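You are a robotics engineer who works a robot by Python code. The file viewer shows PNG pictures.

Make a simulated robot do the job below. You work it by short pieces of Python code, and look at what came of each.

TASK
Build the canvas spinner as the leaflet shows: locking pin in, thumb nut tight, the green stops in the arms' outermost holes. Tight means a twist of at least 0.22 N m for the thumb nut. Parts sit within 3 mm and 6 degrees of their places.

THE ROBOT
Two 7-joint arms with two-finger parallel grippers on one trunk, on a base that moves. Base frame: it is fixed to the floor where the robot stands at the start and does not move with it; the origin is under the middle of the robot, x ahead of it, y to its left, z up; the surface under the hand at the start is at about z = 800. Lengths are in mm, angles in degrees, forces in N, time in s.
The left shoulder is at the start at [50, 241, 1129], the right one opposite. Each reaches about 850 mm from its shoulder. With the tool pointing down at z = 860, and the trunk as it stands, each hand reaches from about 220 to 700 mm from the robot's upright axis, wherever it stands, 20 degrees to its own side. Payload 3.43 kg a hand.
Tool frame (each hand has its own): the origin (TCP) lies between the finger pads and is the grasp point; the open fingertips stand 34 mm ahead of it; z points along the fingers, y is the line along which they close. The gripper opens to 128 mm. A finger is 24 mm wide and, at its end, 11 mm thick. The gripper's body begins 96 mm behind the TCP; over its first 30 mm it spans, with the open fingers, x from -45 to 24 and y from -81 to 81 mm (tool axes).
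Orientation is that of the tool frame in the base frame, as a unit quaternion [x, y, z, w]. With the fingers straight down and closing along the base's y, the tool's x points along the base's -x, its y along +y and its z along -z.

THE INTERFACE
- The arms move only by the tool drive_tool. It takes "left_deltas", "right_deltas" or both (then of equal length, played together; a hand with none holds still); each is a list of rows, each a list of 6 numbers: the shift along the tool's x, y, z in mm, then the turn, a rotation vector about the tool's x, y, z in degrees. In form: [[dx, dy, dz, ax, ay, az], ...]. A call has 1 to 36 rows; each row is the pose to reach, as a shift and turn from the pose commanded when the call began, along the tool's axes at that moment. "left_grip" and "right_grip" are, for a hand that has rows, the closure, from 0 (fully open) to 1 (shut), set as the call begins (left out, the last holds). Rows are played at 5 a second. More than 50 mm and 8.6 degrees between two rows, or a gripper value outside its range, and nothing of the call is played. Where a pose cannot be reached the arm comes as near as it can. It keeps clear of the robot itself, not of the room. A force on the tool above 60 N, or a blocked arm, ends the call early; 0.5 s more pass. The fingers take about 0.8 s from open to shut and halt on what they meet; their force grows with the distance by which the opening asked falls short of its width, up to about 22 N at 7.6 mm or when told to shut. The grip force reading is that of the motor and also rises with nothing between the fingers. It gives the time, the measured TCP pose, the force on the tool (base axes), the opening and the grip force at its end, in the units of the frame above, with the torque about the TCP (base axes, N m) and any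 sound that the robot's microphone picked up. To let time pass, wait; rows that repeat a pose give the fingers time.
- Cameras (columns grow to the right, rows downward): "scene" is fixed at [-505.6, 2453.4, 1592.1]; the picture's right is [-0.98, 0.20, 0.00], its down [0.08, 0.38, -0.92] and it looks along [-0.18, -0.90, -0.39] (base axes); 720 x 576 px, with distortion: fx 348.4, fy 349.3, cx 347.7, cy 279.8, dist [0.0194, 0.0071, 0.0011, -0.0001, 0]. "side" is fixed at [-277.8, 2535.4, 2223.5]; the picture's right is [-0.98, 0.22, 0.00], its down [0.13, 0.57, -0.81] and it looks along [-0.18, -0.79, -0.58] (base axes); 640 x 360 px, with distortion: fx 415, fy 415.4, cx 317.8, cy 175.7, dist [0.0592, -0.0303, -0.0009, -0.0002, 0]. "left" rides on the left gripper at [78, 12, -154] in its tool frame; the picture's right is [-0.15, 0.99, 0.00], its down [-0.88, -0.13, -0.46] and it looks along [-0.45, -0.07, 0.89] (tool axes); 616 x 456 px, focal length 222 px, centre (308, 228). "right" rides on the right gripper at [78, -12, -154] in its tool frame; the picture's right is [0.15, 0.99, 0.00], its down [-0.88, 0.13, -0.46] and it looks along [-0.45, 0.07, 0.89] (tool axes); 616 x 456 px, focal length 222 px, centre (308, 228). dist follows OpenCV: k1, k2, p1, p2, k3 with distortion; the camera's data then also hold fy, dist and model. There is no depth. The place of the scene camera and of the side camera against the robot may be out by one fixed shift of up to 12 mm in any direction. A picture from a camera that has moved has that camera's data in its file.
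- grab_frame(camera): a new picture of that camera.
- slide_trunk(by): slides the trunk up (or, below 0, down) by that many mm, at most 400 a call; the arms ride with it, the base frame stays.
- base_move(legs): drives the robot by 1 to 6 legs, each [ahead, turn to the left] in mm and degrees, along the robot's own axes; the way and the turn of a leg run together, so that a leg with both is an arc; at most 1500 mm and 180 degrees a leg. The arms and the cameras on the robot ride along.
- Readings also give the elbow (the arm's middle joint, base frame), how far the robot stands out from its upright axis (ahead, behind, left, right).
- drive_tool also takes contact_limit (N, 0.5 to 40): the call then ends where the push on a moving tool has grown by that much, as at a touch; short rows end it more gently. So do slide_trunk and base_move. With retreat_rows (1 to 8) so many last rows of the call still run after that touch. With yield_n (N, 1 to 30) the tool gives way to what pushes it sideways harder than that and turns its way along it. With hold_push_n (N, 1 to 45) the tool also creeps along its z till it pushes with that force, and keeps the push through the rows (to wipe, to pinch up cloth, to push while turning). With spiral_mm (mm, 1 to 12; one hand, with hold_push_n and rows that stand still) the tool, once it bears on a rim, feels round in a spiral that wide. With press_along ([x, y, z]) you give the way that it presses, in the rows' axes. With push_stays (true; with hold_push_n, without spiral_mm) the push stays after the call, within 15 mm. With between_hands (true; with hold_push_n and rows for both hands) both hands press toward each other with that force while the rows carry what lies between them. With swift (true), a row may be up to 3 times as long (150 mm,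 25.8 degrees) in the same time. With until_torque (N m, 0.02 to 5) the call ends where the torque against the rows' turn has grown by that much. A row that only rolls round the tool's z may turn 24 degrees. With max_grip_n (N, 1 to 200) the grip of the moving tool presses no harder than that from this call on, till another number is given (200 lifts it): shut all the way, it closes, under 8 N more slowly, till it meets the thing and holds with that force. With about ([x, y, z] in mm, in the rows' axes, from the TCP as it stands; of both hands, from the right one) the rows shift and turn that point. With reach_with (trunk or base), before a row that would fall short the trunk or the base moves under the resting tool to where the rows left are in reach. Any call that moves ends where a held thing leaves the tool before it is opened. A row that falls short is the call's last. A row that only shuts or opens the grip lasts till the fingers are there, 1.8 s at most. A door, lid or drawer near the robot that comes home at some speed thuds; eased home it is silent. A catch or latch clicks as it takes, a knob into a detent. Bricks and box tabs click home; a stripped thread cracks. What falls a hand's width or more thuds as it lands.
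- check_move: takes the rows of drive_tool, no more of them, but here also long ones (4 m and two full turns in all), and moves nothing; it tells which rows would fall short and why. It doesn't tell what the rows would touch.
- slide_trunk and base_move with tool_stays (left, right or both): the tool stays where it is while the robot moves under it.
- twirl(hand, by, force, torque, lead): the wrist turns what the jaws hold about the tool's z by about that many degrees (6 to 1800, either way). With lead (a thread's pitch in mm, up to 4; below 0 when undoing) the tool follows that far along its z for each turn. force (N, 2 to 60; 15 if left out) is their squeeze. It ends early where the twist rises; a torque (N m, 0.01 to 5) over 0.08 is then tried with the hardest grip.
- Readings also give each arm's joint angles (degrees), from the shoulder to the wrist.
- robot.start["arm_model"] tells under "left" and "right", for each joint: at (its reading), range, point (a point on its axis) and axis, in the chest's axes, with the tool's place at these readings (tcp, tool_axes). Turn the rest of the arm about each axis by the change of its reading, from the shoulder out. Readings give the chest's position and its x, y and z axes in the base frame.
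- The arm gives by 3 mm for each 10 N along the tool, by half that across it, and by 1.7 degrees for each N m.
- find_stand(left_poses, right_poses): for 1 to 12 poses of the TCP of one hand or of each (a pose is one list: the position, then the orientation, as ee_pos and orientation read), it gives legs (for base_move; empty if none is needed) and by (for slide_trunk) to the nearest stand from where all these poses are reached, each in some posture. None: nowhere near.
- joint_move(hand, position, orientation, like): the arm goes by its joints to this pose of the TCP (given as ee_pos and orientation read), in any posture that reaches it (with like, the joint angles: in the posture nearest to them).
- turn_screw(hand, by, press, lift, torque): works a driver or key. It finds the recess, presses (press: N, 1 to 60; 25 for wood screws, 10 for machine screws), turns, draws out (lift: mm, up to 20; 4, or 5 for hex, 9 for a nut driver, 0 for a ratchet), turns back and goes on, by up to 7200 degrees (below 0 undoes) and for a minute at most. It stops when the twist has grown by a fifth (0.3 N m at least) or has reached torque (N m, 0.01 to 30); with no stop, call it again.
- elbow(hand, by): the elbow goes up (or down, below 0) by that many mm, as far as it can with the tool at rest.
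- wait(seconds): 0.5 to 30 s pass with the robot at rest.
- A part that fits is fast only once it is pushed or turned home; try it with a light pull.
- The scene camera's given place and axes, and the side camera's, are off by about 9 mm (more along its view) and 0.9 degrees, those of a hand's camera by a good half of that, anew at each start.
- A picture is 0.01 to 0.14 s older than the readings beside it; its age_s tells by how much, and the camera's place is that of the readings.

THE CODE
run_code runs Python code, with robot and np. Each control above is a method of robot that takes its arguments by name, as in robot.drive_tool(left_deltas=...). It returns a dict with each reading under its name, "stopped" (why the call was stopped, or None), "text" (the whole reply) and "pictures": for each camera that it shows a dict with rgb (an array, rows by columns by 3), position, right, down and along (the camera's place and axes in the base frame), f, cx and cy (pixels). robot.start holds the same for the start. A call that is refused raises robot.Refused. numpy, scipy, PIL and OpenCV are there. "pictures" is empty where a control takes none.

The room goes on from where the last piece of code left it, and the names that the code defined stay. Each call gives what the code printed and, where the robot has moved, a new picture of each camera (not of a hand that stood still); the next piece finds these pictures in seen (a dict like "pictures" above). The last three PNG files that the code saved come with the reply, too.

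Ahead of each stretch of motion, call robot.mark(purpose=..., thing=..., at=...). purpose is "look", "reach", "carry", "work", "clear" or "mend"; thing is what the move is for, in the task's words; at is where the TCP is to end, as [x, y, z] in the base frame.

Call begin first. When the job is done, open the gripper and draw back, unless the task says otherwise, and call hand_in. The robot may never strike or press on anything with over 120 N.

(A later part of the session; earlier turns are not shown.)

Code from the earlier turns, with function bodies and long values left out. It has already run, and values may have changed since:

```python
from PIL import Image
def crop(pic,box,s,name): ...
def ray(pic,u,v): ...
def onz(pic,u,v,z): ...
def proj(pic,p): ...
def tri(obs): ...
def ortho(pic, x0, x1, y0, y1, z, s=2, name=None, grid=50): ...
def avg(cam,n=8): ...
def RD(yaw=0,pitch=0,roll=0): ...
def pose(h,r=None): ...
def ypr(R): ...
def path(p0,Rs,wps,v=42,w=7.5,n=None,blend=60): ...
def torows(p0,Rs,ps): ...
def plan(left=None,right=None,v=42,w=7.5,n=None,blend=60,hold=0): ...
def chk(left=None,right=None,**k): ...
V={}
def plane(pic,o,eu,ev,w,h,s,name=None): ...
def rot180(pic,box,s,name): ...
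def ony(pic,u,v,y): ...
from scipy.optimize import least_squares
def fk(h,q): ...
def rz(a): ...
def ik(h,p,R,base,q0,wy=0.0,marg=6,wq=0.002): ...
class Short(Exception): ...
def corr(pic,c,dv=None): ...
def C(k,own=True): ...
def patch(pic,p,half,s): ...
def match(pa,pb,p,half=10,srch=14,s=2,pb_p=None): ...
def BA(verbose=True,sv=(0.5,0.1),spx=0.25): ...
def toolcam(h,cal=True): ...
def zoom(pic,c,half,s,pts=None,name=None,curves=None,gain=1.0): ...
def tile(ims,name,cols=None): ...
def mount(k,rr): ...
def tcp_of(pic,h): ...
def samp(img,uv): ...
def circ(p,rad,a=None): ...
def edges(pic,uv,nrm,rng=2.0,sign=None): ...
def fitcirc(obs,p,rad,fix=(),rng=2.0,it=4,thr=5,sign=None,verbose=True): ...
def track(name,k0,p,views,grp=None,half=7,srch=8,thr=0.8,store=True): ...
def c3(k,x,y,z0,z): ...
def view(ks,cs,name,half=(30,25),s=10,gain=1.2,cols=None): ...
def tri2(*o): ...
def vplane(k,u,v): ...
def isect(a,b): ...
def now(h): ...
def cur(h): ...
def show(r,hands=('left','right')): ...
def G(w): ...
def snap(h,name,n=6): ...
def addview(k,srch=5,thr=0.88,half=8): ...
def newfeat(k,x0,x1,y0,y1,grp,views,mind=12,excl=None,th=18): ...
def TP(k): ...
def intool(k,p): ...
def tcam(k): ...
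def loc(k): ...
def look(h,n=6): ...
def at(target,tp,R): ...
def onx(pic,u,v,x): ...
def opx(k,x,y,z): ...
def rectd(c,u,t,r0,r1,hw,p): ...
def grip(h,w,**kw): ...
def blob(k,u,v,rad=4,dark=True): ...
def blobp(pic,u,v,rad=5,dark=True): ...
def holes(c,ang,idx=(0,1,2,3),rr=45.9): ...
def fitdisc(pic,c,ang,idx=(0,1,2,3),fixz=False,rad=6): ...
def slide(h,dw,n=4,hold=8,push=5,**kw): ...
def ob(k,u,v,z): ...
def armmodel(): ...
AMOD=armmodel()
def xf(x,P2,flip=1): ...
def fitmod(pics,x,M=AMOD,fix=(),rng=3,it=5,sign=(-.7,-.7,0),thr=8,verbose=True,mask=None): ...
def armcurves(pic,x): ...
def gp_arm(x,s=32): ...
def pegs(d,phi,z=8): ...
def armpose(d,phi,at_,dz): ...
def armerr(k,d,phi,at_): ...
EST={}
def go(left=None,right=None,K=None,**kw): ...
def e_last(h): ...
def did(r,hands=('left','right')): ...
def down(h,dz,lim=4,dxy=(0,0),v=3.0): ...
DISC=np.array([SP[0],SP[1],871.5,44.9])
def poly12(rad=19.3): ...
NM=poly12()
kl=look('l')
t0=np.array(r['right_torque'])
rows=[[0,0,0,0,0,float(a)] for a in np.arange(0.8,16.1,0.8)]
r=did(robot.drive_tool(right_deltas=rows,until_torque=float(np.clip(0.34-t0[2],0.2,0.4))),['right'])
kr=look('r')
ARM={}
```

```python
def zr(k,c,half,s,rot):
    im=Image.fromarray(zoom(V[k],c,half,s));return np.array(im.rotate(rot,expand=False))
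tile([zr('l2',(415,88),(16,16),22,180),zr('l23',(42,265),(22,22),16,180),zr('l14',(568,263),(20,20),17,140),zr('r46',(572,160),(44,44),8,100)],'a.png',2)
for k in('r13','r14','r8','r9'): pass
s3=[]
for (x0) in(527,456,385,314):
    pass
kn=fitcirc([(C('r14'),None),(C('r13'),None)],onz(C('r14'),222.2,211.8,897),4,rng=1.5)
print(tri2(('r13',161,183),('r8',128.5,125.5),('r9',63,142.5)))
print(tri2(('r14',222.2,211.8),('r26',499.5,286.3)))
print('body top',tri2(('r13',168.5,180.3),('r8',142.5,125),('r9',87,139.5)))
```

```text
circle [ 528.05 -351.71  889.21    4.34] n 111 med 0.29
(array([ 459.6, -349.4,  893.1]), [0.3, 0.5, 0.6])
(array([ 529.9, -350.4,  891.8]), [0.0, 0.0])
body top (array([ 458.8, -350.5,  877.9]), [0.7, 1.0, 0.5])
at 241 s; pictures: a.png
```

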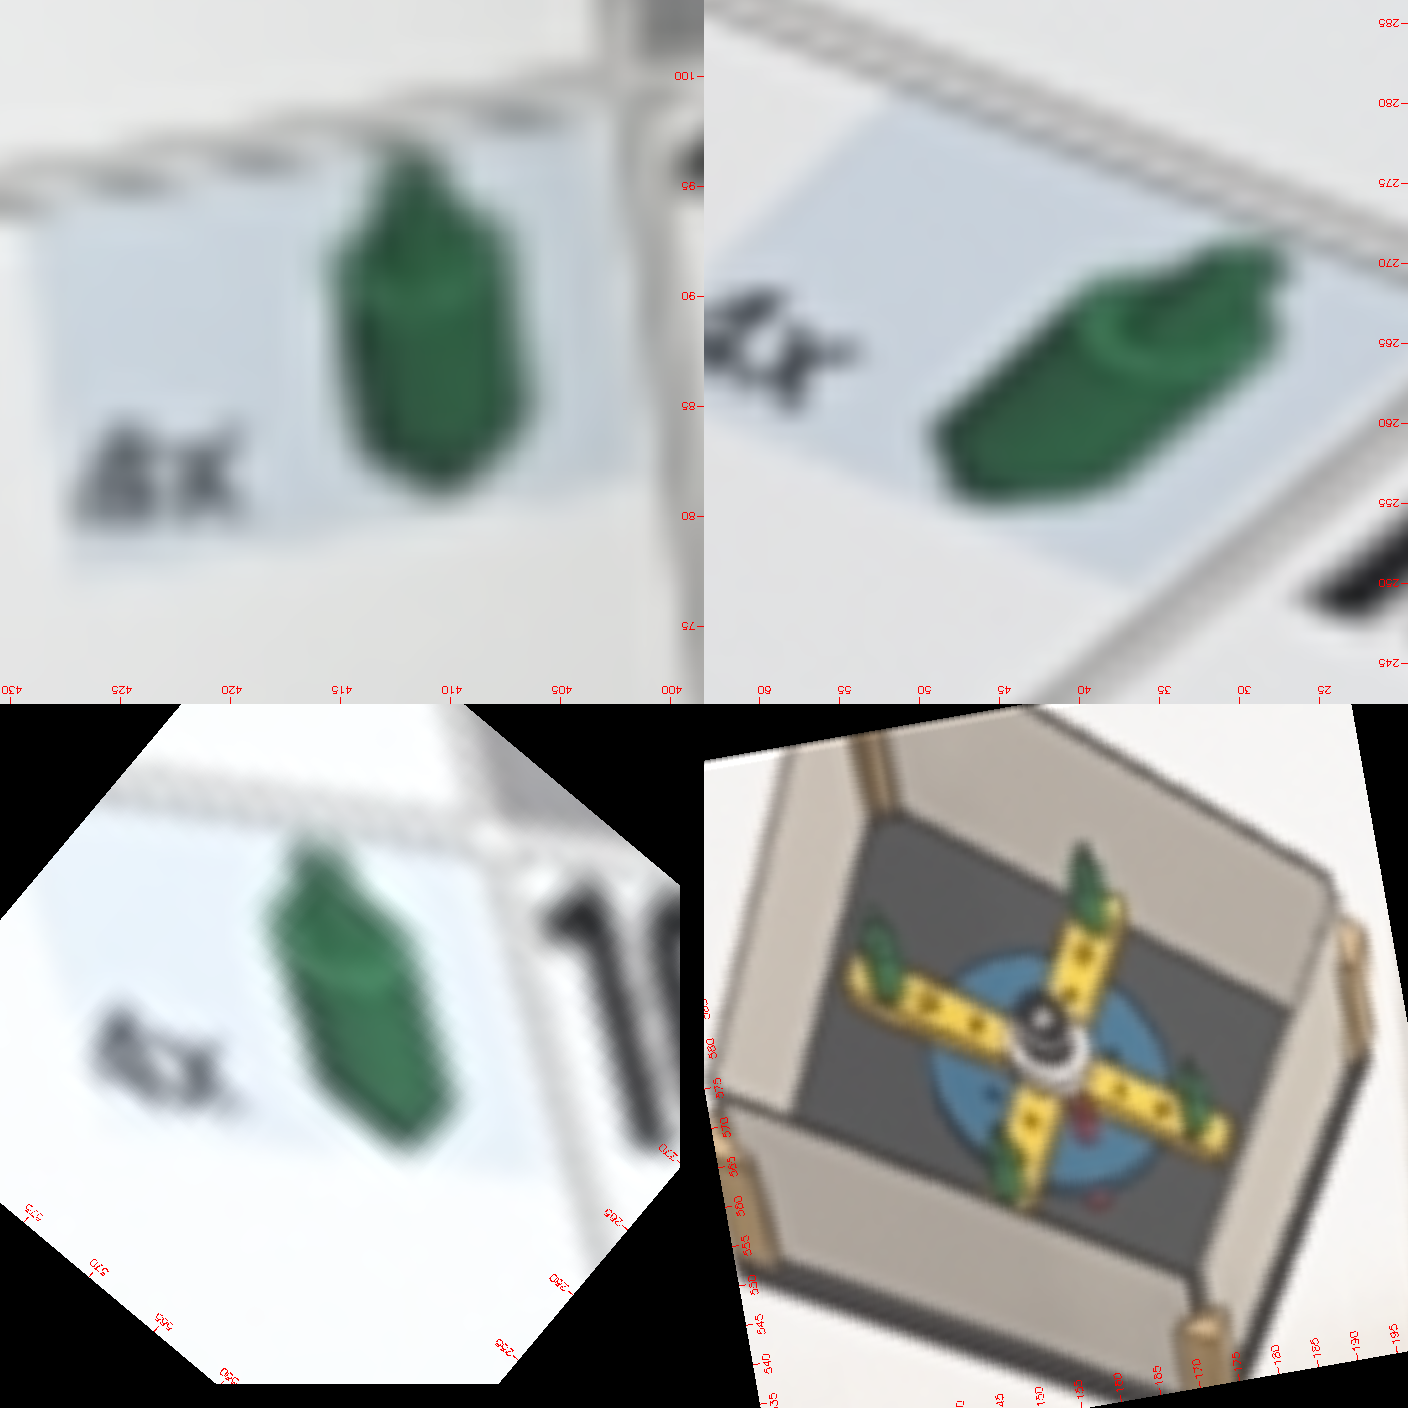

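```python
def fitstop(pic,p,zs=1,rng=2.5,verbose=True,it=4,freez=False):
    """p: centre of the body's underside; zs=+1 if z is up (world), -1 in the tool frame"""
    x=np.array(p[:3],float)
    for _ in range(it):
        c=pic['position'][:2]-x[:2];a0=np.degrees(np.arctan2(c[1],c[0]))
        parts=[(0.3,10.0,a0+np.arange(-66,67,6)),(25,10.0,a0+np.r_[90:136:5,225:271:5]),(39.3,5.0,a0+np.arange(110,251,10))]
        D=[]
        for dz,rr,a in parts:
            cc=x+[0,0,zs*dz];uv=proj(pic,circ(cc,rr,a));tg=proj(pic,circ(cc,rr,a+1))-uv
            n=np.c_[tg[:,1],-tg[:,0]];n/=np.linalg.norm(n,axis=1,keepdims=True);n*=np.sign(((uv-proj(pic,cc))*n).sum(1))[:,None]
            e,g=edges(pic,uv,n,rng,(.7,-.7,.0));m=g>2.5;D.append((dz,rr,a[m],e[m],n[m]))
        def f(y):
            q=np.r_[y[:2],y[2] if freez else x[2]]
            return np.concatenate([((proj(pic,circ(q+[0,0,zs*dz],rr,a))-e)*n).sum(1) for dz,rr,a,e,n in D if len(a)])
        s=least_squares(f,x[:3 if freez else 2],loss='cauchy',f_scale=.4);x[:len(s.x)]=s.x;rng=max(1.3,rng*.7)
    if verbose:
        with np.printoptions(precision=2): print('stop',x,'n',len(s.fun),'med',round(float(np.median(abs(s.fun))),2))
    return x
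def stopcurves(pic,x,zs=1): return [proj(pic,circ(x+[0,0,zs*dz],rr)) for dz,rr in((0,10),(25,10),(25,5),(39.3,5))]
for k,x0 in(('r14',529.5),('r13',529.5),('r13',459),('r8',459),('r13',388.5),('r13',318)): fitstop(C(k),[x0,-350.3,852.8])
R9=RD(-90)
pr,Rr=cur('right')
robot.mark(purpose='reach',thing='first green stop',at=[459,-350.3,892])
r=go(right=[(pr+[0,0,50],Rr),([458,-290,985],R9),([459,-348,940],R9)],pre=1,right_grip=G(48),blend=40)
kr=look('r');s=fitstop(C(kr),[459,-350.3,852.8]);print(intool(kr,s))
tile([zoom(C(kr),(303,205),(40,35),12,curves=stopcurves(C(kr),s))],'a.png')
```

```text
stop [ 529.68 -349.81  852.8 ] n 58 med 0.31
stop [ 529.5  -349.94  852.8 ] n 58 med 0.3
stop [ 459.38 -350.23  852.8 ] n 58 med 0.3
stop [ 460.43 -348.77  852.8 ] n 58 med 0.34
stop [ 389.01 -350.28  852.8 ] n 58 med 0.27
stop [ 318.55 -349.97  852.8 ] n 55 med 0.31
t 244.3 stopped: None
  right [ 455.68 -348.32  940.64] ypr [-90.19  -0.08  -0.29] (read [455.4, -349.5, 938.6] ) F [0.3, -0.4, -0.1] T [0.02, 0.0, 0.03] open 47.8 gf 0.0
     q [ 66.  84. -72.  94. -93.  84. -80.] elbow [158.9, -380.4, 1206.8]
  chest [59.6, 166.6, 1221.4]
  view r48 (1, 0.05) TCP [ 455.88 -348.76  940.76] [-90.21  -0.01  -0.25]
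stop [ 459.21 -350.25  852.8 ] n 58 med 0.28
[-1.5  3.7 87.9]
at 244 s; pictures: scene, right, side, a.png
```

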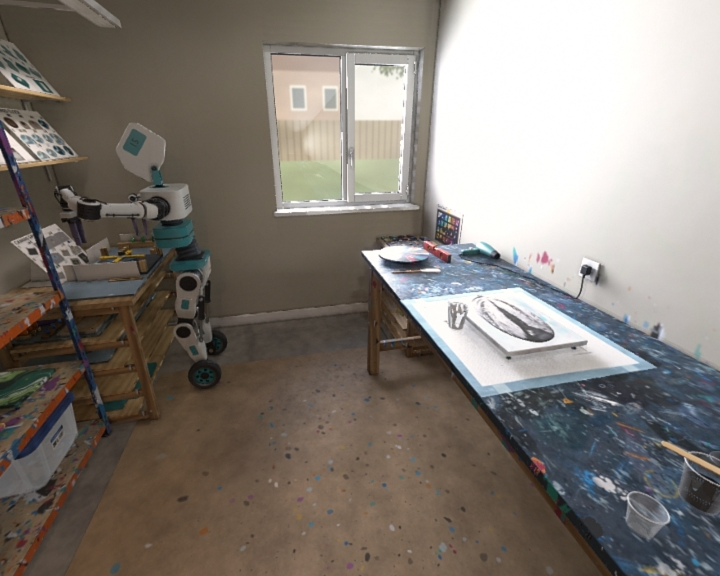

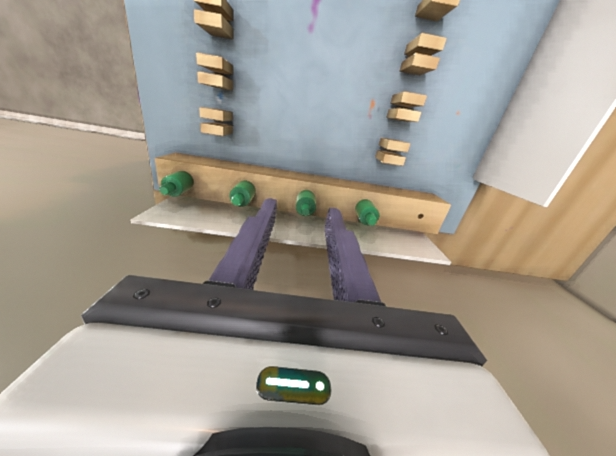

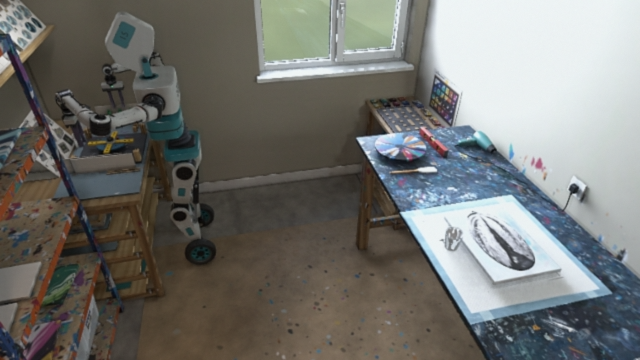

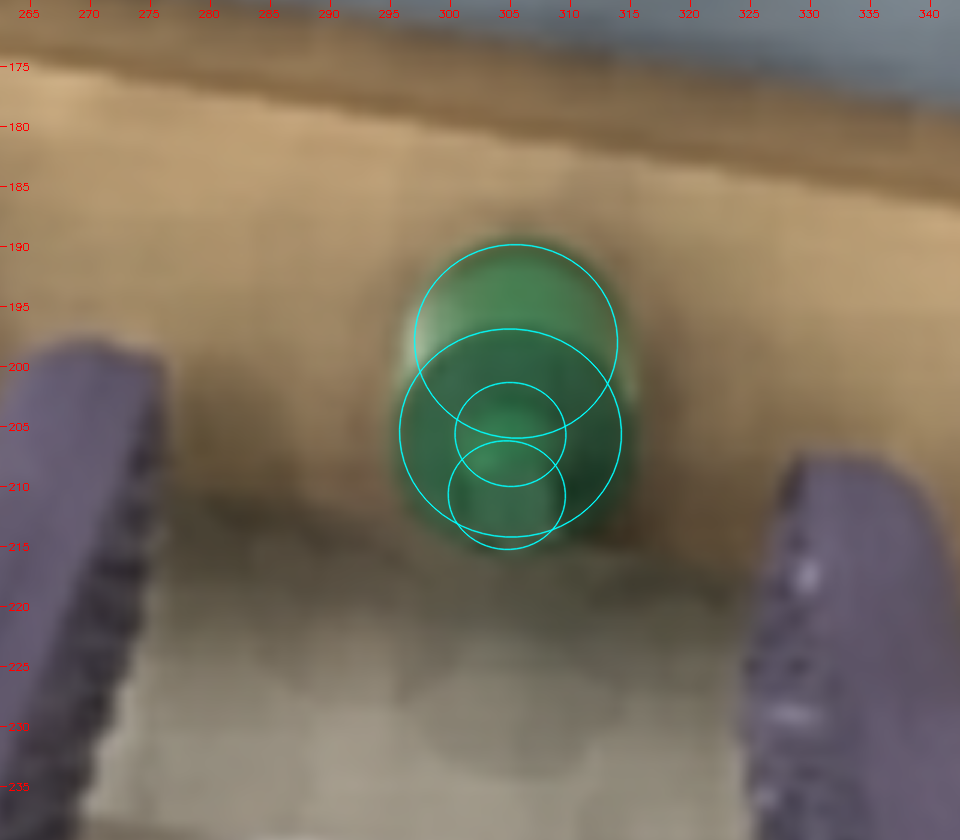

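```python
def pickstop(s):
    global kr,stt
    r=go(right=[([s[0],s[1],925],R9),([s[0],s[1],892],R9)],v=16,blend=10,right_grip=G(33))
    kr=look('r');q=fitstop(tcam(kr),intool(kr,s),-1)
    assert np.linalg.norm(q[:2])<3.5
    r=grip('right',8);assert 17<r['right_opening']<22
    kr=look('r');stt=fitstop(tcam(kr),[q[0],0,q[2]],-1)
    return stt
def hole_of(ph): return xf(ARM[ph],np.array([[80.,0]]))[0]
def carrystop(ph,via,name):
    global kr,stt
    h=hole_of(ph);h[2]=881.5
    p=at(h+[0,0,17],stt,R9);pr,_=cur('right')
    robot.mark(purpose='carry',thing=name,at=[p[0],p[1],p[2]-17])
    r=go(right=[(pr+[0,1,60],R9)]+[(v_,R9) for v_ in via]+[(p+[0,-4,32],R9),(p,R9)],blend=40)
    kr=look('r');stt=fitstop(tcam(kr),stt,-1)
    return seearm(ph)
def seearm(ph):
    ARM[ph]=fitmod([C(kr)],np.r_[ARM[ph][:2],881.5,ARM[ph][3]],fix='z',mask=AMOD[:,0]>10,rng=3)
    e=hole_of(ph)-(TP(kr)[0]+TP(kr)[1]@stt)
    with np.printoptions(precision=2): print('hole',hole_of(ph),'minus stop',e)
    tile([zoom(C(kr),(303,215),(75,65),7,curves=armcurves(C(kr),ARM[ph])+stopcurves(tcam(kr),stt,-1),gain=1.2)],'a.png')
    return e
pickstop(s)
e=carrystop(90,[[460,-250,990],[456,120,990]],'first green stop')
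```

```text
t 245.9 stopped: None
  right [ 458.76 -349.5   890.7 ] ypr [-90.22   0.06   0.13] (read [459.0, -349.3, 891.7] ) F [-0.4, -0.1, -0.2] T [0.02, -0.01, 0.03] open 32.8 gf 0.0
     q [ 61.  82. -75.  92. -94.  76. -80.] elbow [169.0, -381.8, 1199.7]
  chest [59.6, 166.6, 1221.3]
  view r49 (1, 0.05) TCP [ 459.01 -349.97  890.83] [-90.24   0.13   0.18]
stop [ 0.92  0.67 38.03] n 57 med 0.32
t 246.6 stopped: None
  right [ 458.81 -349.51  890.61] ypr [-90.22   0.06   0.15] (read [459.1, -349.3, 891.6] ) F [-0.4, 0.4, -0.1] T [0.02, 0.0, 0.01] open 20.8 gf 21.7
     q [ 61.  82. -75.  92. -94.  76. -80.] elbow [169.0, -381.8, 1199.7]
  chest [59.6, 166.6, 1221.3]
  view r50 (1, 0.06) TCP [ 459.08 -350.1   890.76] [-90.25   0.15   0.2 ]
stop [ 0.91 -0.21 38.03] n 55 med 0.31
t 250.7 stopped: None
  right [451.57 189.48 936.94] ypr [-89.8    0.06  -0.19] (read [452.0, 190.3, 939.0] ) F [-0.8, -0.1, -0.9] T [-0.01, -0.03, 0.01] open 20.7 gf 21.8
     q [  77.   10.  -84.   97. -102.   95.   -4.] elbow [412.0, -106.4, 1154.5]
  chest [59.3, 166.5, 1221.4]
  view r51 (10, 0.08) TCP [451.92 189.8  938.  ] [-89.65   0.06  -0.16]
stop [ 1.36  0.05 38.03] n 58 med 0.25
model [452.18 110.71 881.5   87.04] n 93 med 0.2
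hole [456.32 190.6  881.5 ] minus stop [  4.46  -0.52 -18.47]
at 251 s; pictures: scene, right, side, a.png
```

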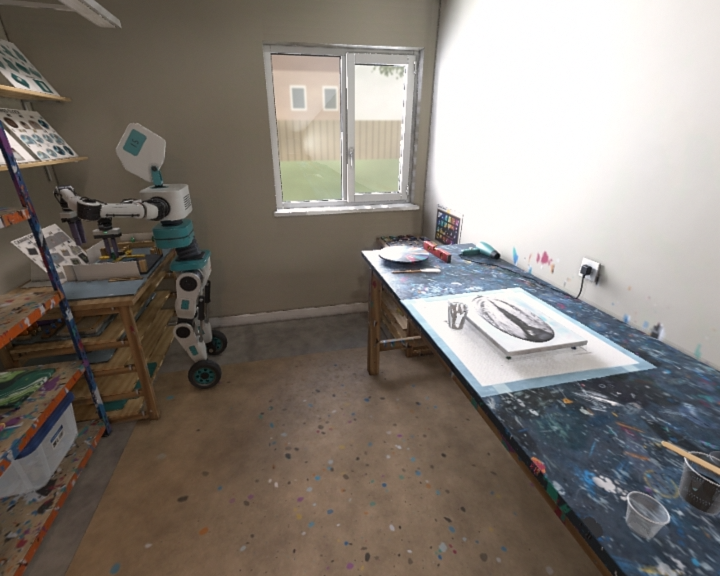

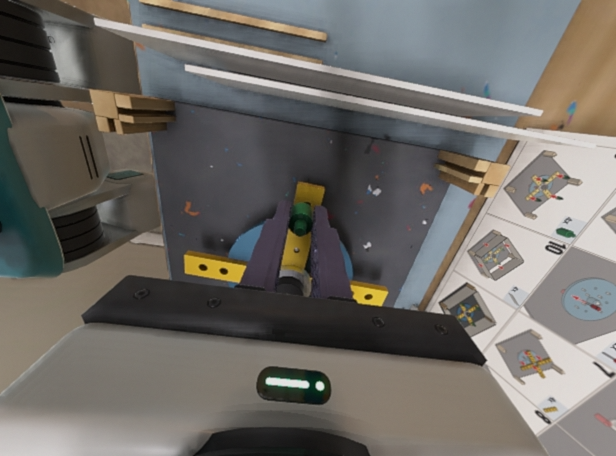

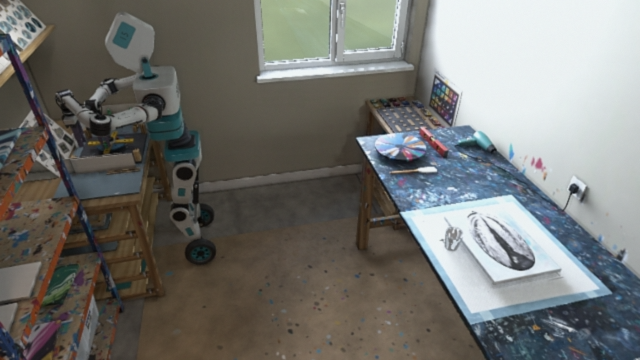

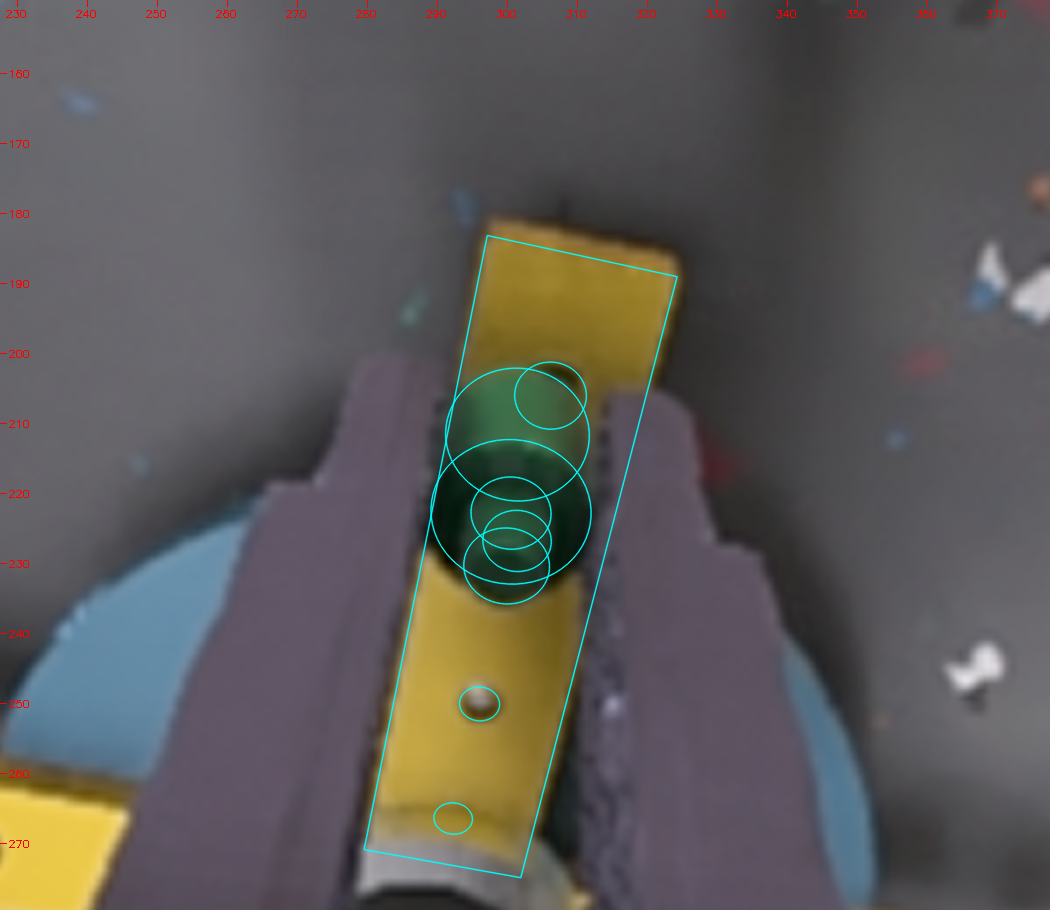

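```python
kl=look('l')
for k in('r36','r44','r46','r47','l31',kl,kr):
    print(k)
    try: d=fitdisc(C(k),DISC,43.5,idx={'r36':(0,1),'r44':(0,1,3),'r46':(0,1),'r47':(0,1),'l31':(0,1),kl:(0,1)}.get(k,(0,1)),fixz=True)
    except Exception as ex: print(ex)
    for ph in(0,90,180,270):
        a=np.radians(ph-2)
        try:
            m=fitmod([C(k)],[450.2+25.7*np.cos(a),85.4+25.7*np.sin(a),881.5,ph-2],mask=AMOD[:,0]>18,rng=4,it=7,fix='z',verbose=False)
            with np.printoptions(precision=2): print('   ',ph,m,xf(m,np.array([[80.,0]]))[0,:2])
        except Exception as ex: print('   ',ph,ex)
tile([ortho(C('r47'),310,590,-55,225,881.5,3,grid=35),ortho(C(kl),310,590,-55,225,881.5,3,grid=35)],'a.png')
```

```text
view l32 (10, 0.1) TCP [ 491.13  409.5  1092.15] [-0.11  0.22  0.16]
r36
disc [450.31  85.7  871.5   44.91] res 0.28
    0 [476.49  85.75 881.5   -0.07] [556.49  85.66]
    90 [450.94 111.04 881.5   90.09] [450.83 191.04]
    180 [424.2   86.11 881.5  179.88] [344.2   86.28]
    270 [450.42  60.28 881.5  269.95] [450.35 -19.72]
r44
disc [448.21  83.57 871.5   42.77] res 3.85
    0 [475.71  83.04 881.5   -2.73] [555.62  79.23]
    90 [451.67 109.47 881.5   86.88] [456.03 189.35]
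    180 [423.93  85.77 881.5  176.75] [344.06  90.3 ]
    270 [448.66  59.36 881.5  267.12] [444.65 -20.54]
r46
disc [450.17  84.81 871.5   43.4 ] res 0.04
    0 [476.15  83.9  881.5   -1.26] [556.13  82.14]
    90 [451.28 110.06 881.5   88.68] [453.12 190.04]
    180 [424.08  86.04 881.5  178.67] [344.1  87.9]
    270 [449.29  59.54 881.5  269.08] [448.   -20.45]
r47
disc [450.36  84.91 871.5   40.68] res 0.05
    0 [476.23  82.79 881.5   -4.07] [556.03  77.1 ]
    90 [452.74 110.1  881.5   85.87] [458.5 189.9]
    180 [424.34  87.32 881.5  175.83] [344.55  93.13]
    270 [448.34  59.69 881.5  265.91] [442.63 -20.11]
l31
disc [459.23  79.28 871.5   52.65] res 2.09
    0 [476.43  83.73 881.5   -0.98] [556.41  82.37]
    90 [451.36 110.61 881.5   89.07] [452.66 190.6 ]
    180 [424.14  86.26 881.5  178.66] [344.16  88.13]
    270 [449.65  59.18 881.5  269.16] [448.47 -20.81]
l32
disc [444.81  86.84 871.5   40.6 ] res 4.1
    0 [476.8   84.39 881.5   -3.42] [556.66  79.62]
    90 [453.05 110.51 881.5   88.14] [455.64 190.47]
    180 [424.38  87.03 881.5  176.98] [344.5   91.24]
    270 [446.62  45.99 881.5  271.54] [448.78 -33.98]
r51
disc [452.66  76.84 871.5   43.16] res 11.06
    0 [476.36  83.41 881.5   -2.45] [556.28  79.99]
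    90 [452.16 110.72 881.5   87.03] [456.31 190.61]
    180 [424.35  87.18 881.5  177.1 ] [344.45  91.23]
    270 need at least one array to concatenate
at 251 s; pictures: a.png
```

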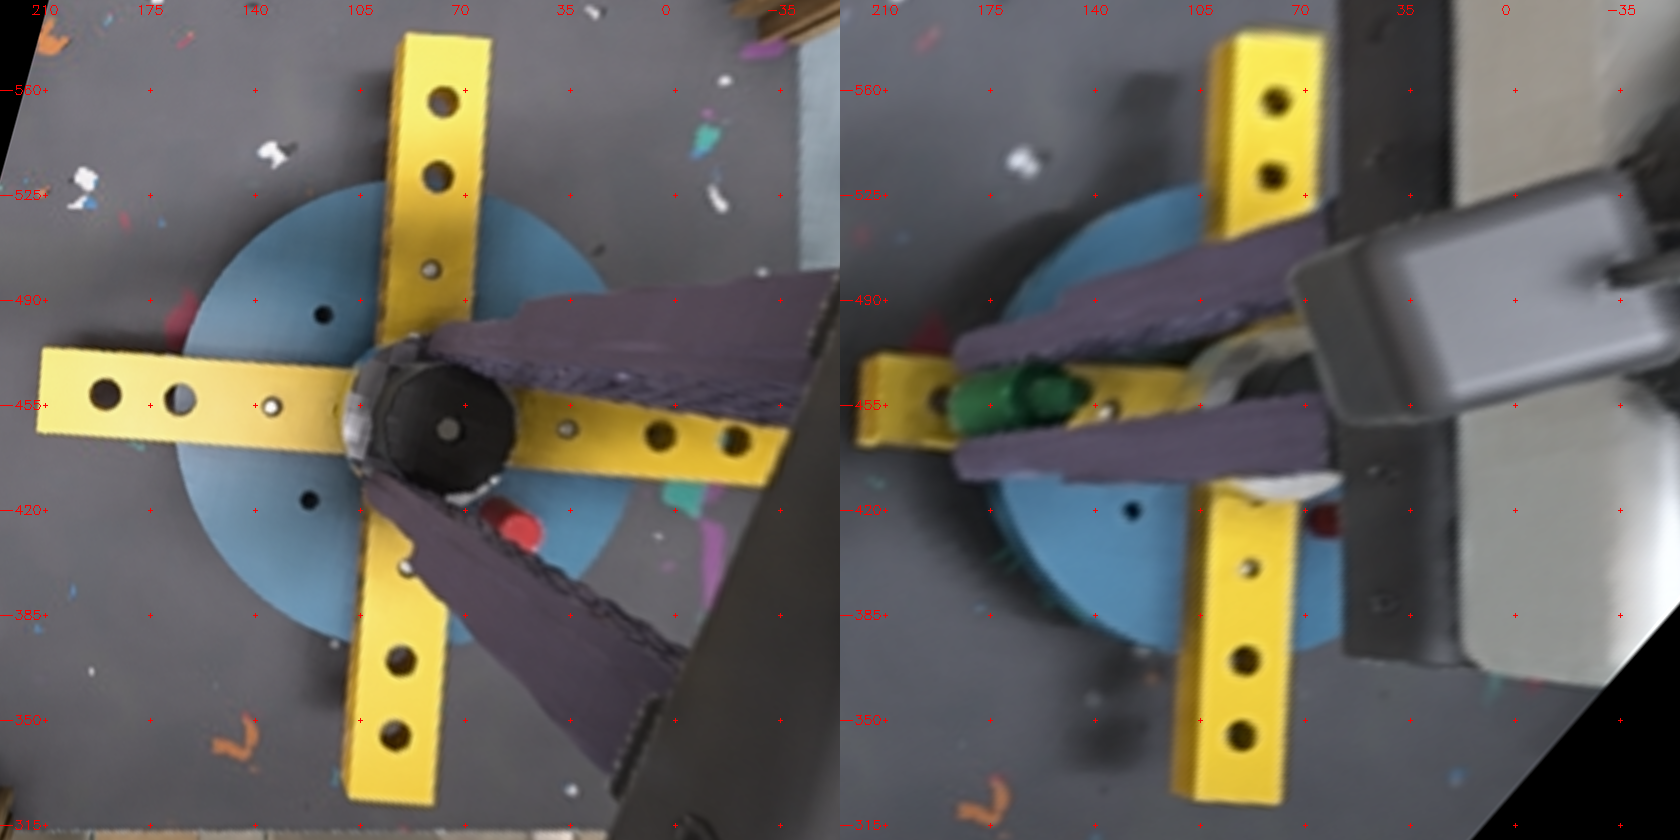

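```python
def setstop(ph,name):
    global kr,stt,r
    h=hole_of(ph)
    r=go(right=[(at(h+[0,0,12.5],stt,R9),R9)],n=4)
    kr=look('r');e=seearm(ph)
    if np.linalg.norm(e[:2])>2.2: return e
    h=hole_of(ph);p=at(h,stt,R9)
    robot.mark(purpose='work',thing=name,at=list(map(float,p)))
    r=go(right=[(p+[0,0,11.5],R9),(p+[0,0,-1.2],R9)],v=2.6,blend=0,contact_limit=3,comp=False)
    kr=look('r');stt2=fitstop(tcam(kr),stt,-1);return seearm(ph)
stt=np.array([1.1,-0.1,38.0])
e=setstop(90,'first green stop')
```

```text
t 251.7 stopped: None
  right [456.56 189.42 933.19] ypr [-90.21  -0.06  -0.17] (read [458.0, 189.6, 933.0] ) F [0.2, -0.6, -0.2] T [0.0, 0.02, 0.0] open 20.7 gf 22.4
     q [  76.   10.  -84.   96. -103.   94.   -5.] elbow [411.5, -110.4, 1150.8]
  chest [59.3, 166.5, 1221.4]
  view r52 (10, 0.07) TCP [457.5  189.24 932.86] [-90.14  -0.05  -0.05]
model [452.52 110.73 881.5   87.26] n 68 med 0.18
hole [456.34 190.64 881.5 ] minus stop [ -1.02   0.27 -13.37]
t 253.5 stopped: None
  right [456.92 190.31 917.35] ypr [-90.22  -0.09  -0.11] (read [457.6, 189.5, 919.2] ) F [0.0, -0.4, 0.0] T [-0.01, -0.01, -0.01] open 20.7 gf 22.4
     q [  75.   10.  -86.   95. -104.   93.   -5.] elbow [407.9, -107.0, 1144.9]
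  chest [59.3, 166.5, 1221.4]
  view r53 (10, 0.09) TCP [456.82 190.06 918.67] [-90.14  -0.    -0.14]
stop [ 1.05 -0.11 38.  ] n 57 med 0.3
model [452.51 110.69 881.5   87.22] n 70 med 0.12
hole [456.38 190.59 881.5 ] minus stop [-0.25 -0.57  0.83]
at 254 s; pictures: scene, right, side, a.png
```

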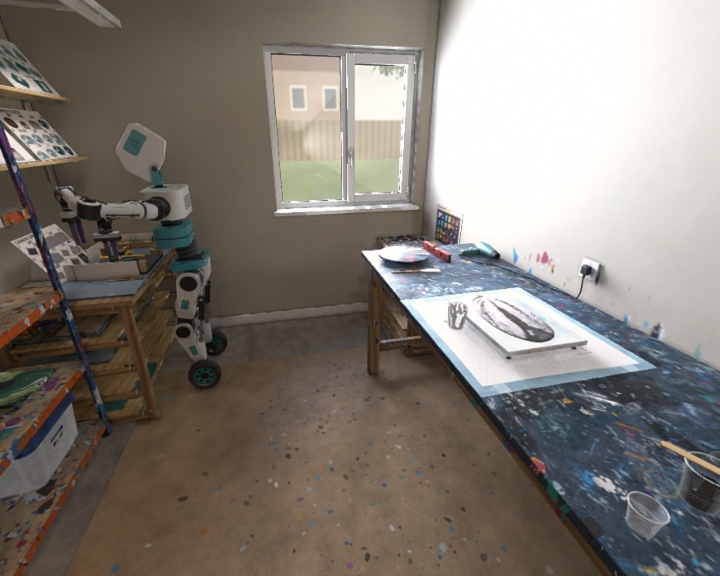

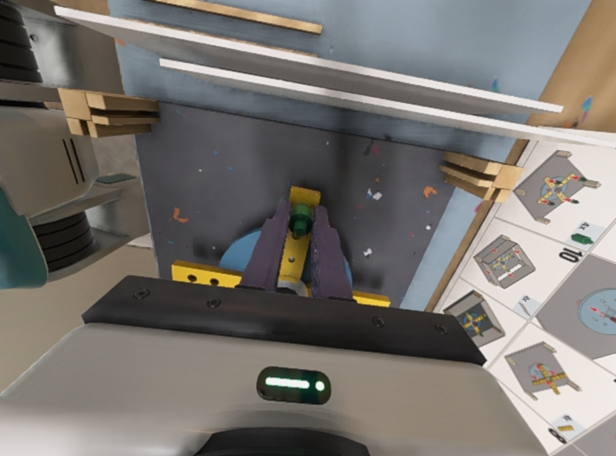

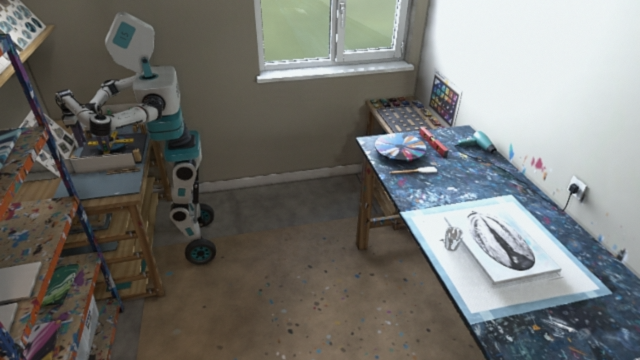

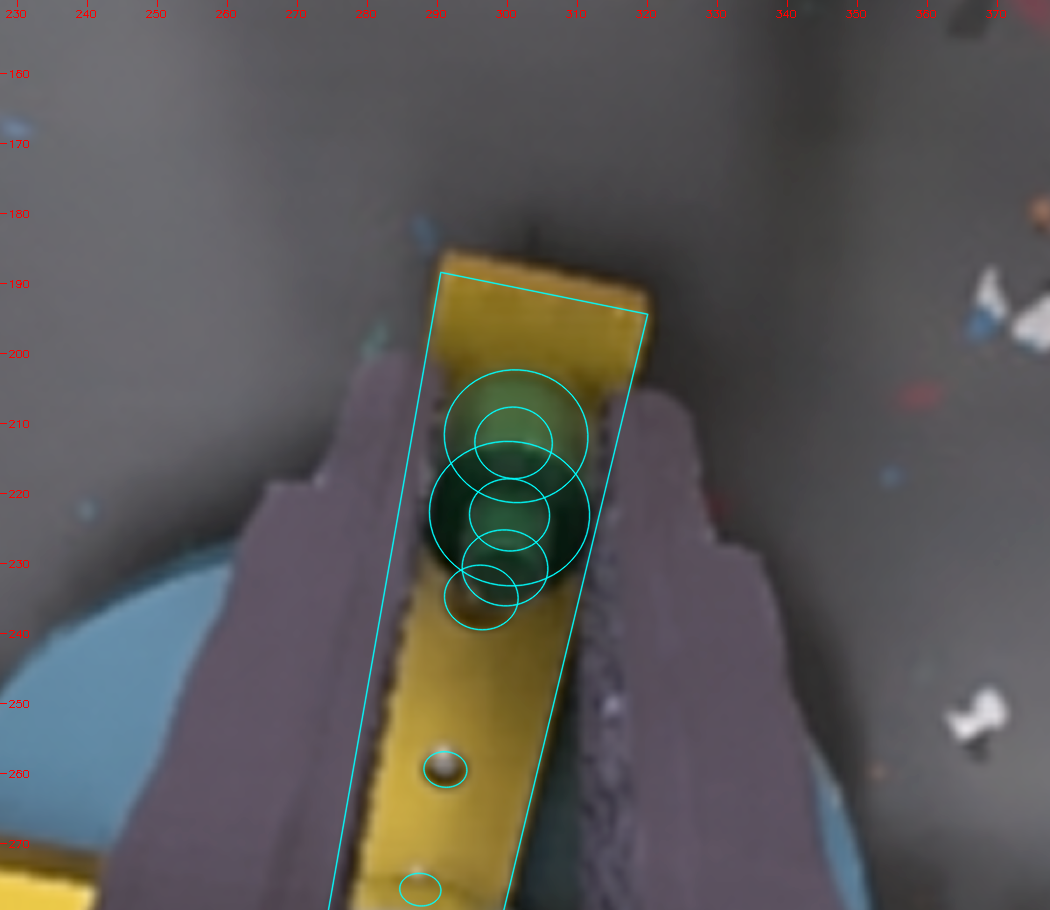

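```python
p,R=cur('right');EST['right']=None
robot.mark(purpose='work',thing='first green stop',at=[450.6,190.2,917.5])
r=go(right=[(p+[-6.2,0.1,-0.3],RD(-89.0)),(p+[-6.2,0.1,-3],RD(-89.0))],v=1.4,w=1,blend=0,contact_limit=2.5,comp=False)
kr=look('r');ARM[90]=np.array([450.5,110.8,881.5,90.]);e=seearm(90)
kl=look('l')
for ph in(0,180):
    m=fitmod([C(kl)],[450.2+25.7*np.cos(np.radians(ph)),85.4,881.5,ph],mask=AMOD[:,0]>18,rng=3,it=6,fix='z')
```

```text
t 255.8 stopped: None
  right [450.95 189.89 916.46] ypr [-89.15  -0.08  -0.15] (read [451.0, 189.2, 917.5] ) F [-0.9, 0.5, 1.2] T [-0.01, 0.01, 0.02] open 20.7 gf 22.7
     q [  75.   10.  -86.   96. -104.   93.   -5.] elbow [407.8, -109.0, 1141.9]
  chest [59.2, 166.5, 1221.4]
  view r54 (11, 0.05) TCP [450.74 190.11 916.55] [-89.2   -0.12  -0.13]
model [451.01 112.6  881.5   89.86] n 75 med 0.18
hole [451.2 192.6 881.5] minus stop [0.66 1.31 2.95]
  view l33 (10, 0.11) TCP [ 491.04  409.48 1092.12] [-0.11  0.23  0.15]
model [477.3   86.37 881.5   -0.  ] n 57 med 0.1
model [424.07  87.84 881.5  180.02] n 121 med 0.21
at 256 s; pictures: scene, right, side, a.png
```

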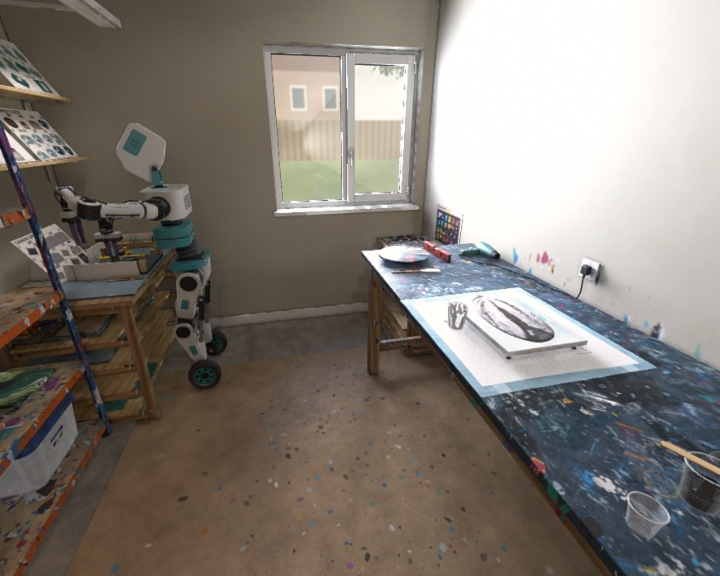

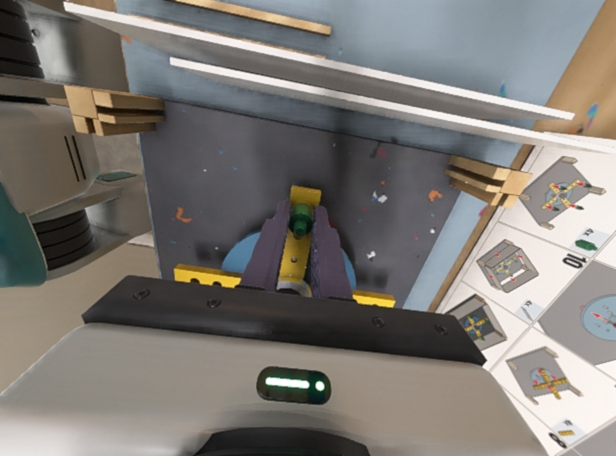

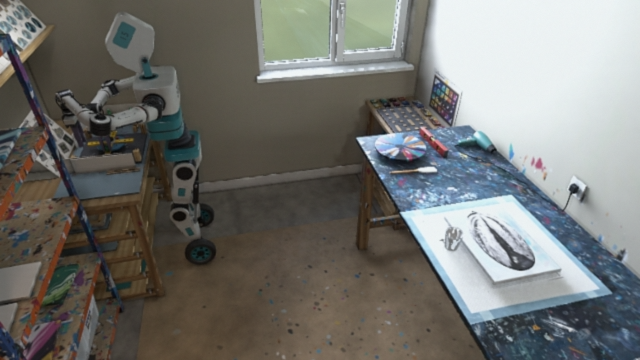

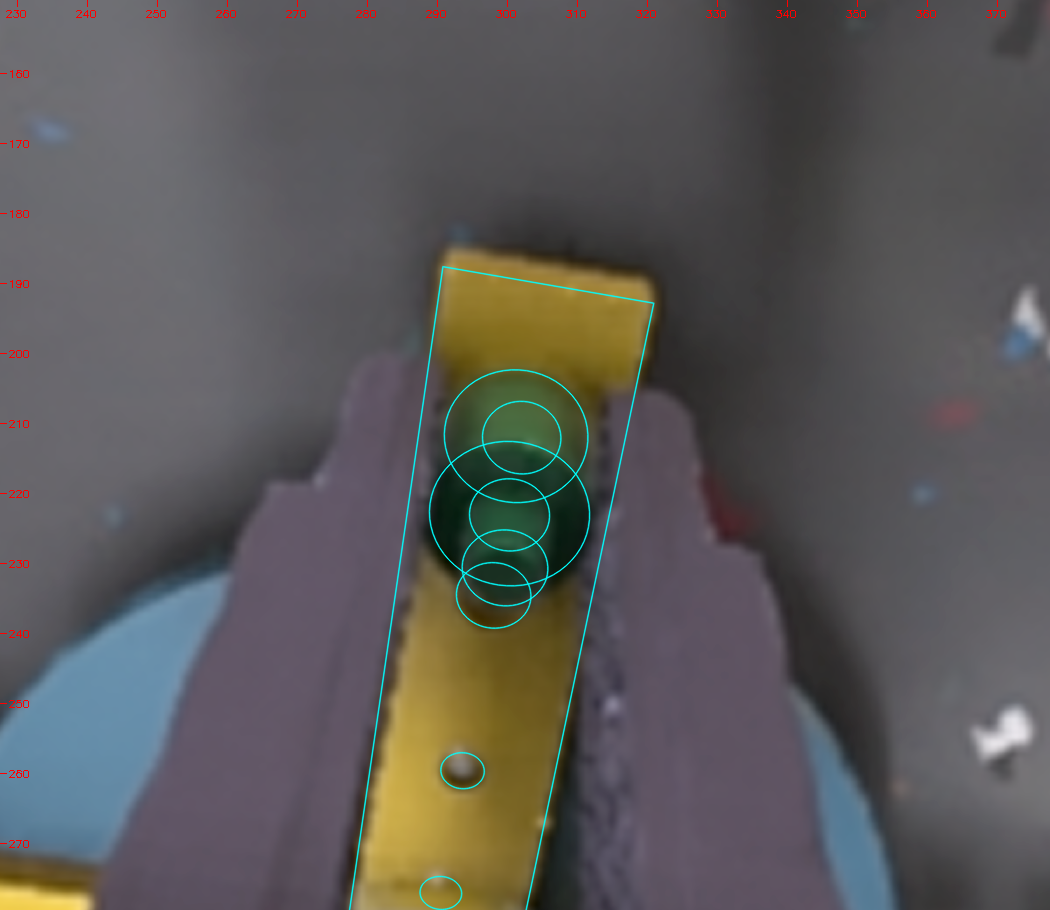

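```python
for ph in(0,90,180,270):
    a=np.radians(ph);ARM[ph]=np.array([450.3+25.7*np.cos(a),85.5+25.7*np.sin(a),881.5,ph])
def nextstop(x0,name):
    global kr,r
    pr,Rr=cur('right')
    robot.mark(purpose='reach',thing=name,at=[x0,-350.2,892])
    r=go(right=[(pr+[0,0,72],Rr),([x0+(pr[0]-x0)*0.12,-290,988],R9),([x0,-348.5,940],R9)],pre=1,right_grip=G(33),blend=40)
    kr=look('r');s=fitstop(C(kr),[x0,-350.2,852.8],rng=3);print(intool(kr,s))
    assert np.linalg.norm(s[:2]-[x0,-350.2])<3.5
    return s
s=nextstop(529.5,'second green stop')
pickstop(s)
e=carrystop(0,[[533,-250,990],[552,20,985]],'second green stop')
```

```text
t 260.5 stopped: None
  right [ 531.11 -348.18  940.27] ypr [-89.76  -0.06   0.25] (read [530.1, -348.4, 939.9] ) F [0.0, -0.1, -0.9] T [0.01, 0.0, -0.01] open 32.8 gf 0.1
     q [ 73.  71. -75.  77. -95.  87. -84.] elbow [230.1, -359.6, 1191.1]
  chest [60.1, 166.0, 1223.4]
  view r55 (1, 0.09) TCP [ 530.32 -347.96  940.2 ] [-89.75  -0.1    0.12]
stop [ 530.09 -349.86  852.8 ] n 58 med 0.5
[-2.1 -0.4 87.4]
t 261.9 stopped: None
  right [ 530.97 -351.53  891.  ] ypr [-89.92  -0.02   0.1 ] (read [530.6, -349.6, 891.1] ) F [-0.5, -0.8, -0.3] T [-0.01, 0.02, 0.02] open 32.8 gf 0.1
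     q [ 68.  69. -76.  74. -96.  80. -85.] elbow [233.3, -356.3, 1178.9]
  chest [60.1, 166.0, 1223.5]
  view r56 (1, 0.06) TCP [ 530.95 -350.83  890.89] [-89.92  -0.13   0.09]
stop [ 1.23 -1.21 38.09] n 58 med 0.21
t 262.9 stopped: None
  right [ 530.47 -349.58  891.21] ypr [-89.78   0.01  -0.01] (read [531.4, -349.8, 891.3] ) F [-1.6, -0.1, -1.5] T [-0.02, 0.02, 0.03] open 20.8 gf 21.8
     q [ 68.  69. -76.  74. -96.  81. -85.] elbow [233.8, -355.5, 1179.7]
  chest [60.0, 166.0, 1223.4]
  view r57 (1, 0.03) TCP [ 530.75 -349.71  891.24] [-89.78   0.03   0.03]
stop [ 0.22 -0.33 38.09] n 58 med 0.35
t 266.3 stopped: None
  right [558.6   85.57 937.75] ypr [-89.98   0.01   0.14] (read [558.8, 85.3, 936.9] ) F [0.4, -0.7, 1.0] T [-0.02, -0.01, -0.02] open 20.8 gf 21.2
     q [  76.   22.  -80.   85. -103.   94.  -28.] elbow [399.0, -170.7, 1155.0]
  chest [59.2, 166.8, 1225.0]
  view r58 (21, 0.15) TCP [558.95  84.79 937.17] [-89.89  -0.04   0.16]
stop [ 0.75 -0.3  38.09] n 49 med 0.29
model [476.32  84.84 881.5   -0.22] n 106 med 0.2
hole [556.32  84.53 881.5 ] minus stop [ -2.43  -1.04 -17.58]
at 266 s; pictures: scene, right, side, a.png
```

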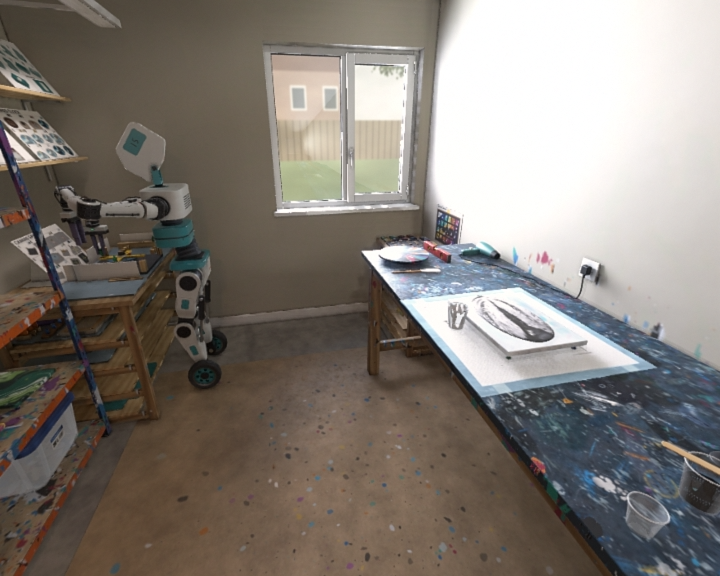

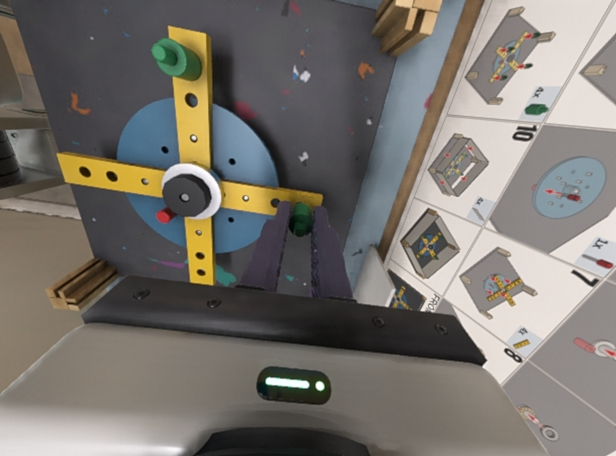

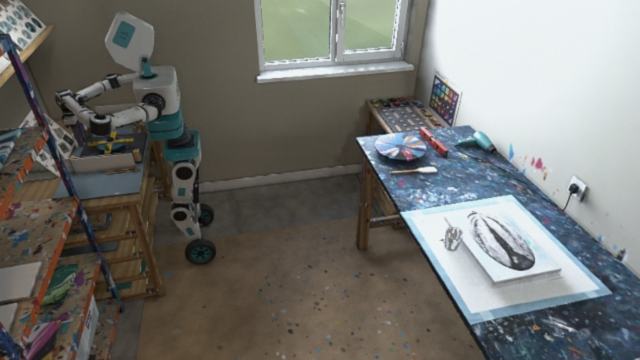

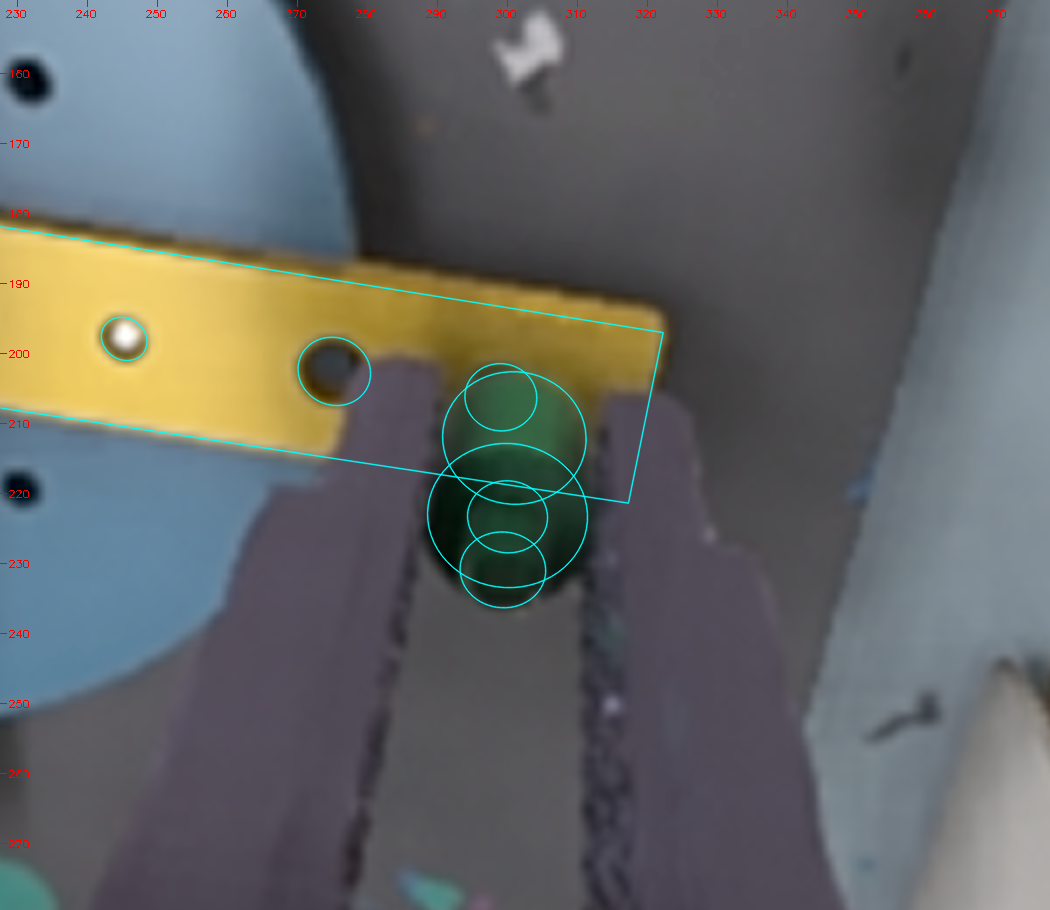

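```python
import inspect
print(cur('right') if True else '')
```

```text
(array([558.9,  84.8, 937.2]), array([[-0.,  1.,  0.],
       [ 1.,  0.,  0.],
       [ 0.,  0., -1.]]))
at 266 s; pictures: none, as the robot has not moved
```

```python
e=setstop(0,'second green stop');print(e)
```

```text
t 267.3 stopped: None
  right [556.16  83.39 932.65] ypr [-90.32  -0.06   0.15] (read [556.4, 83.3, 932.8] ) F [-0.6, -0.7, -0.1] T [0.02, -0.03, 0.0] open 20.8 gf 22.0
     q [  76.   22.  -80.   85. -104.   93.  -28.] elbow [397.2, -172.7, 1153.6]
  chest [59.2, 166.7, 1224.9]
  view r59 (18, 0.11) TCP [556.7   83.75 932.38] [-90.33  -0.15   0.2 ]
model [476.43  84.94 881.5   -0.63] n 93 med 0.19
hole [556.42  84.07 881.5 ] minus stop [ -0.1   -0.54 -12.79]
t 269.2 stopped: None
  right [556.95  84.72 917.48] ypr [-89.93  -0.11   0.13] (read [557.3, 83.7, 917.9] ) F [0.6, -0.4, 0.3] T [0.0, -0.05, 0.02] open 20.8 gf 21.6
     q [  75.   22.  -81.   85. -105.   92.  -29.] elbow [395.6, -168.6, 1149.2]
  chest [59.2, 166.8, 1225.0]
  view r60 (18, 0.13) TCP [557.09  84.05 918.53] [-89.88  -0.08   0.08]
stop [ 0.35 -0.52 38.09] n 49 med 0.22
model [476.56  84.88 881.5   -0.46] n 77 med 0.11
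hole [556.55  84.24 881.5 ] minus stop [-0.28 -0.62  1.06]
[-0.3 -0.6  1.1]
at 269 s; pictures: scene, right, side, a.png
```

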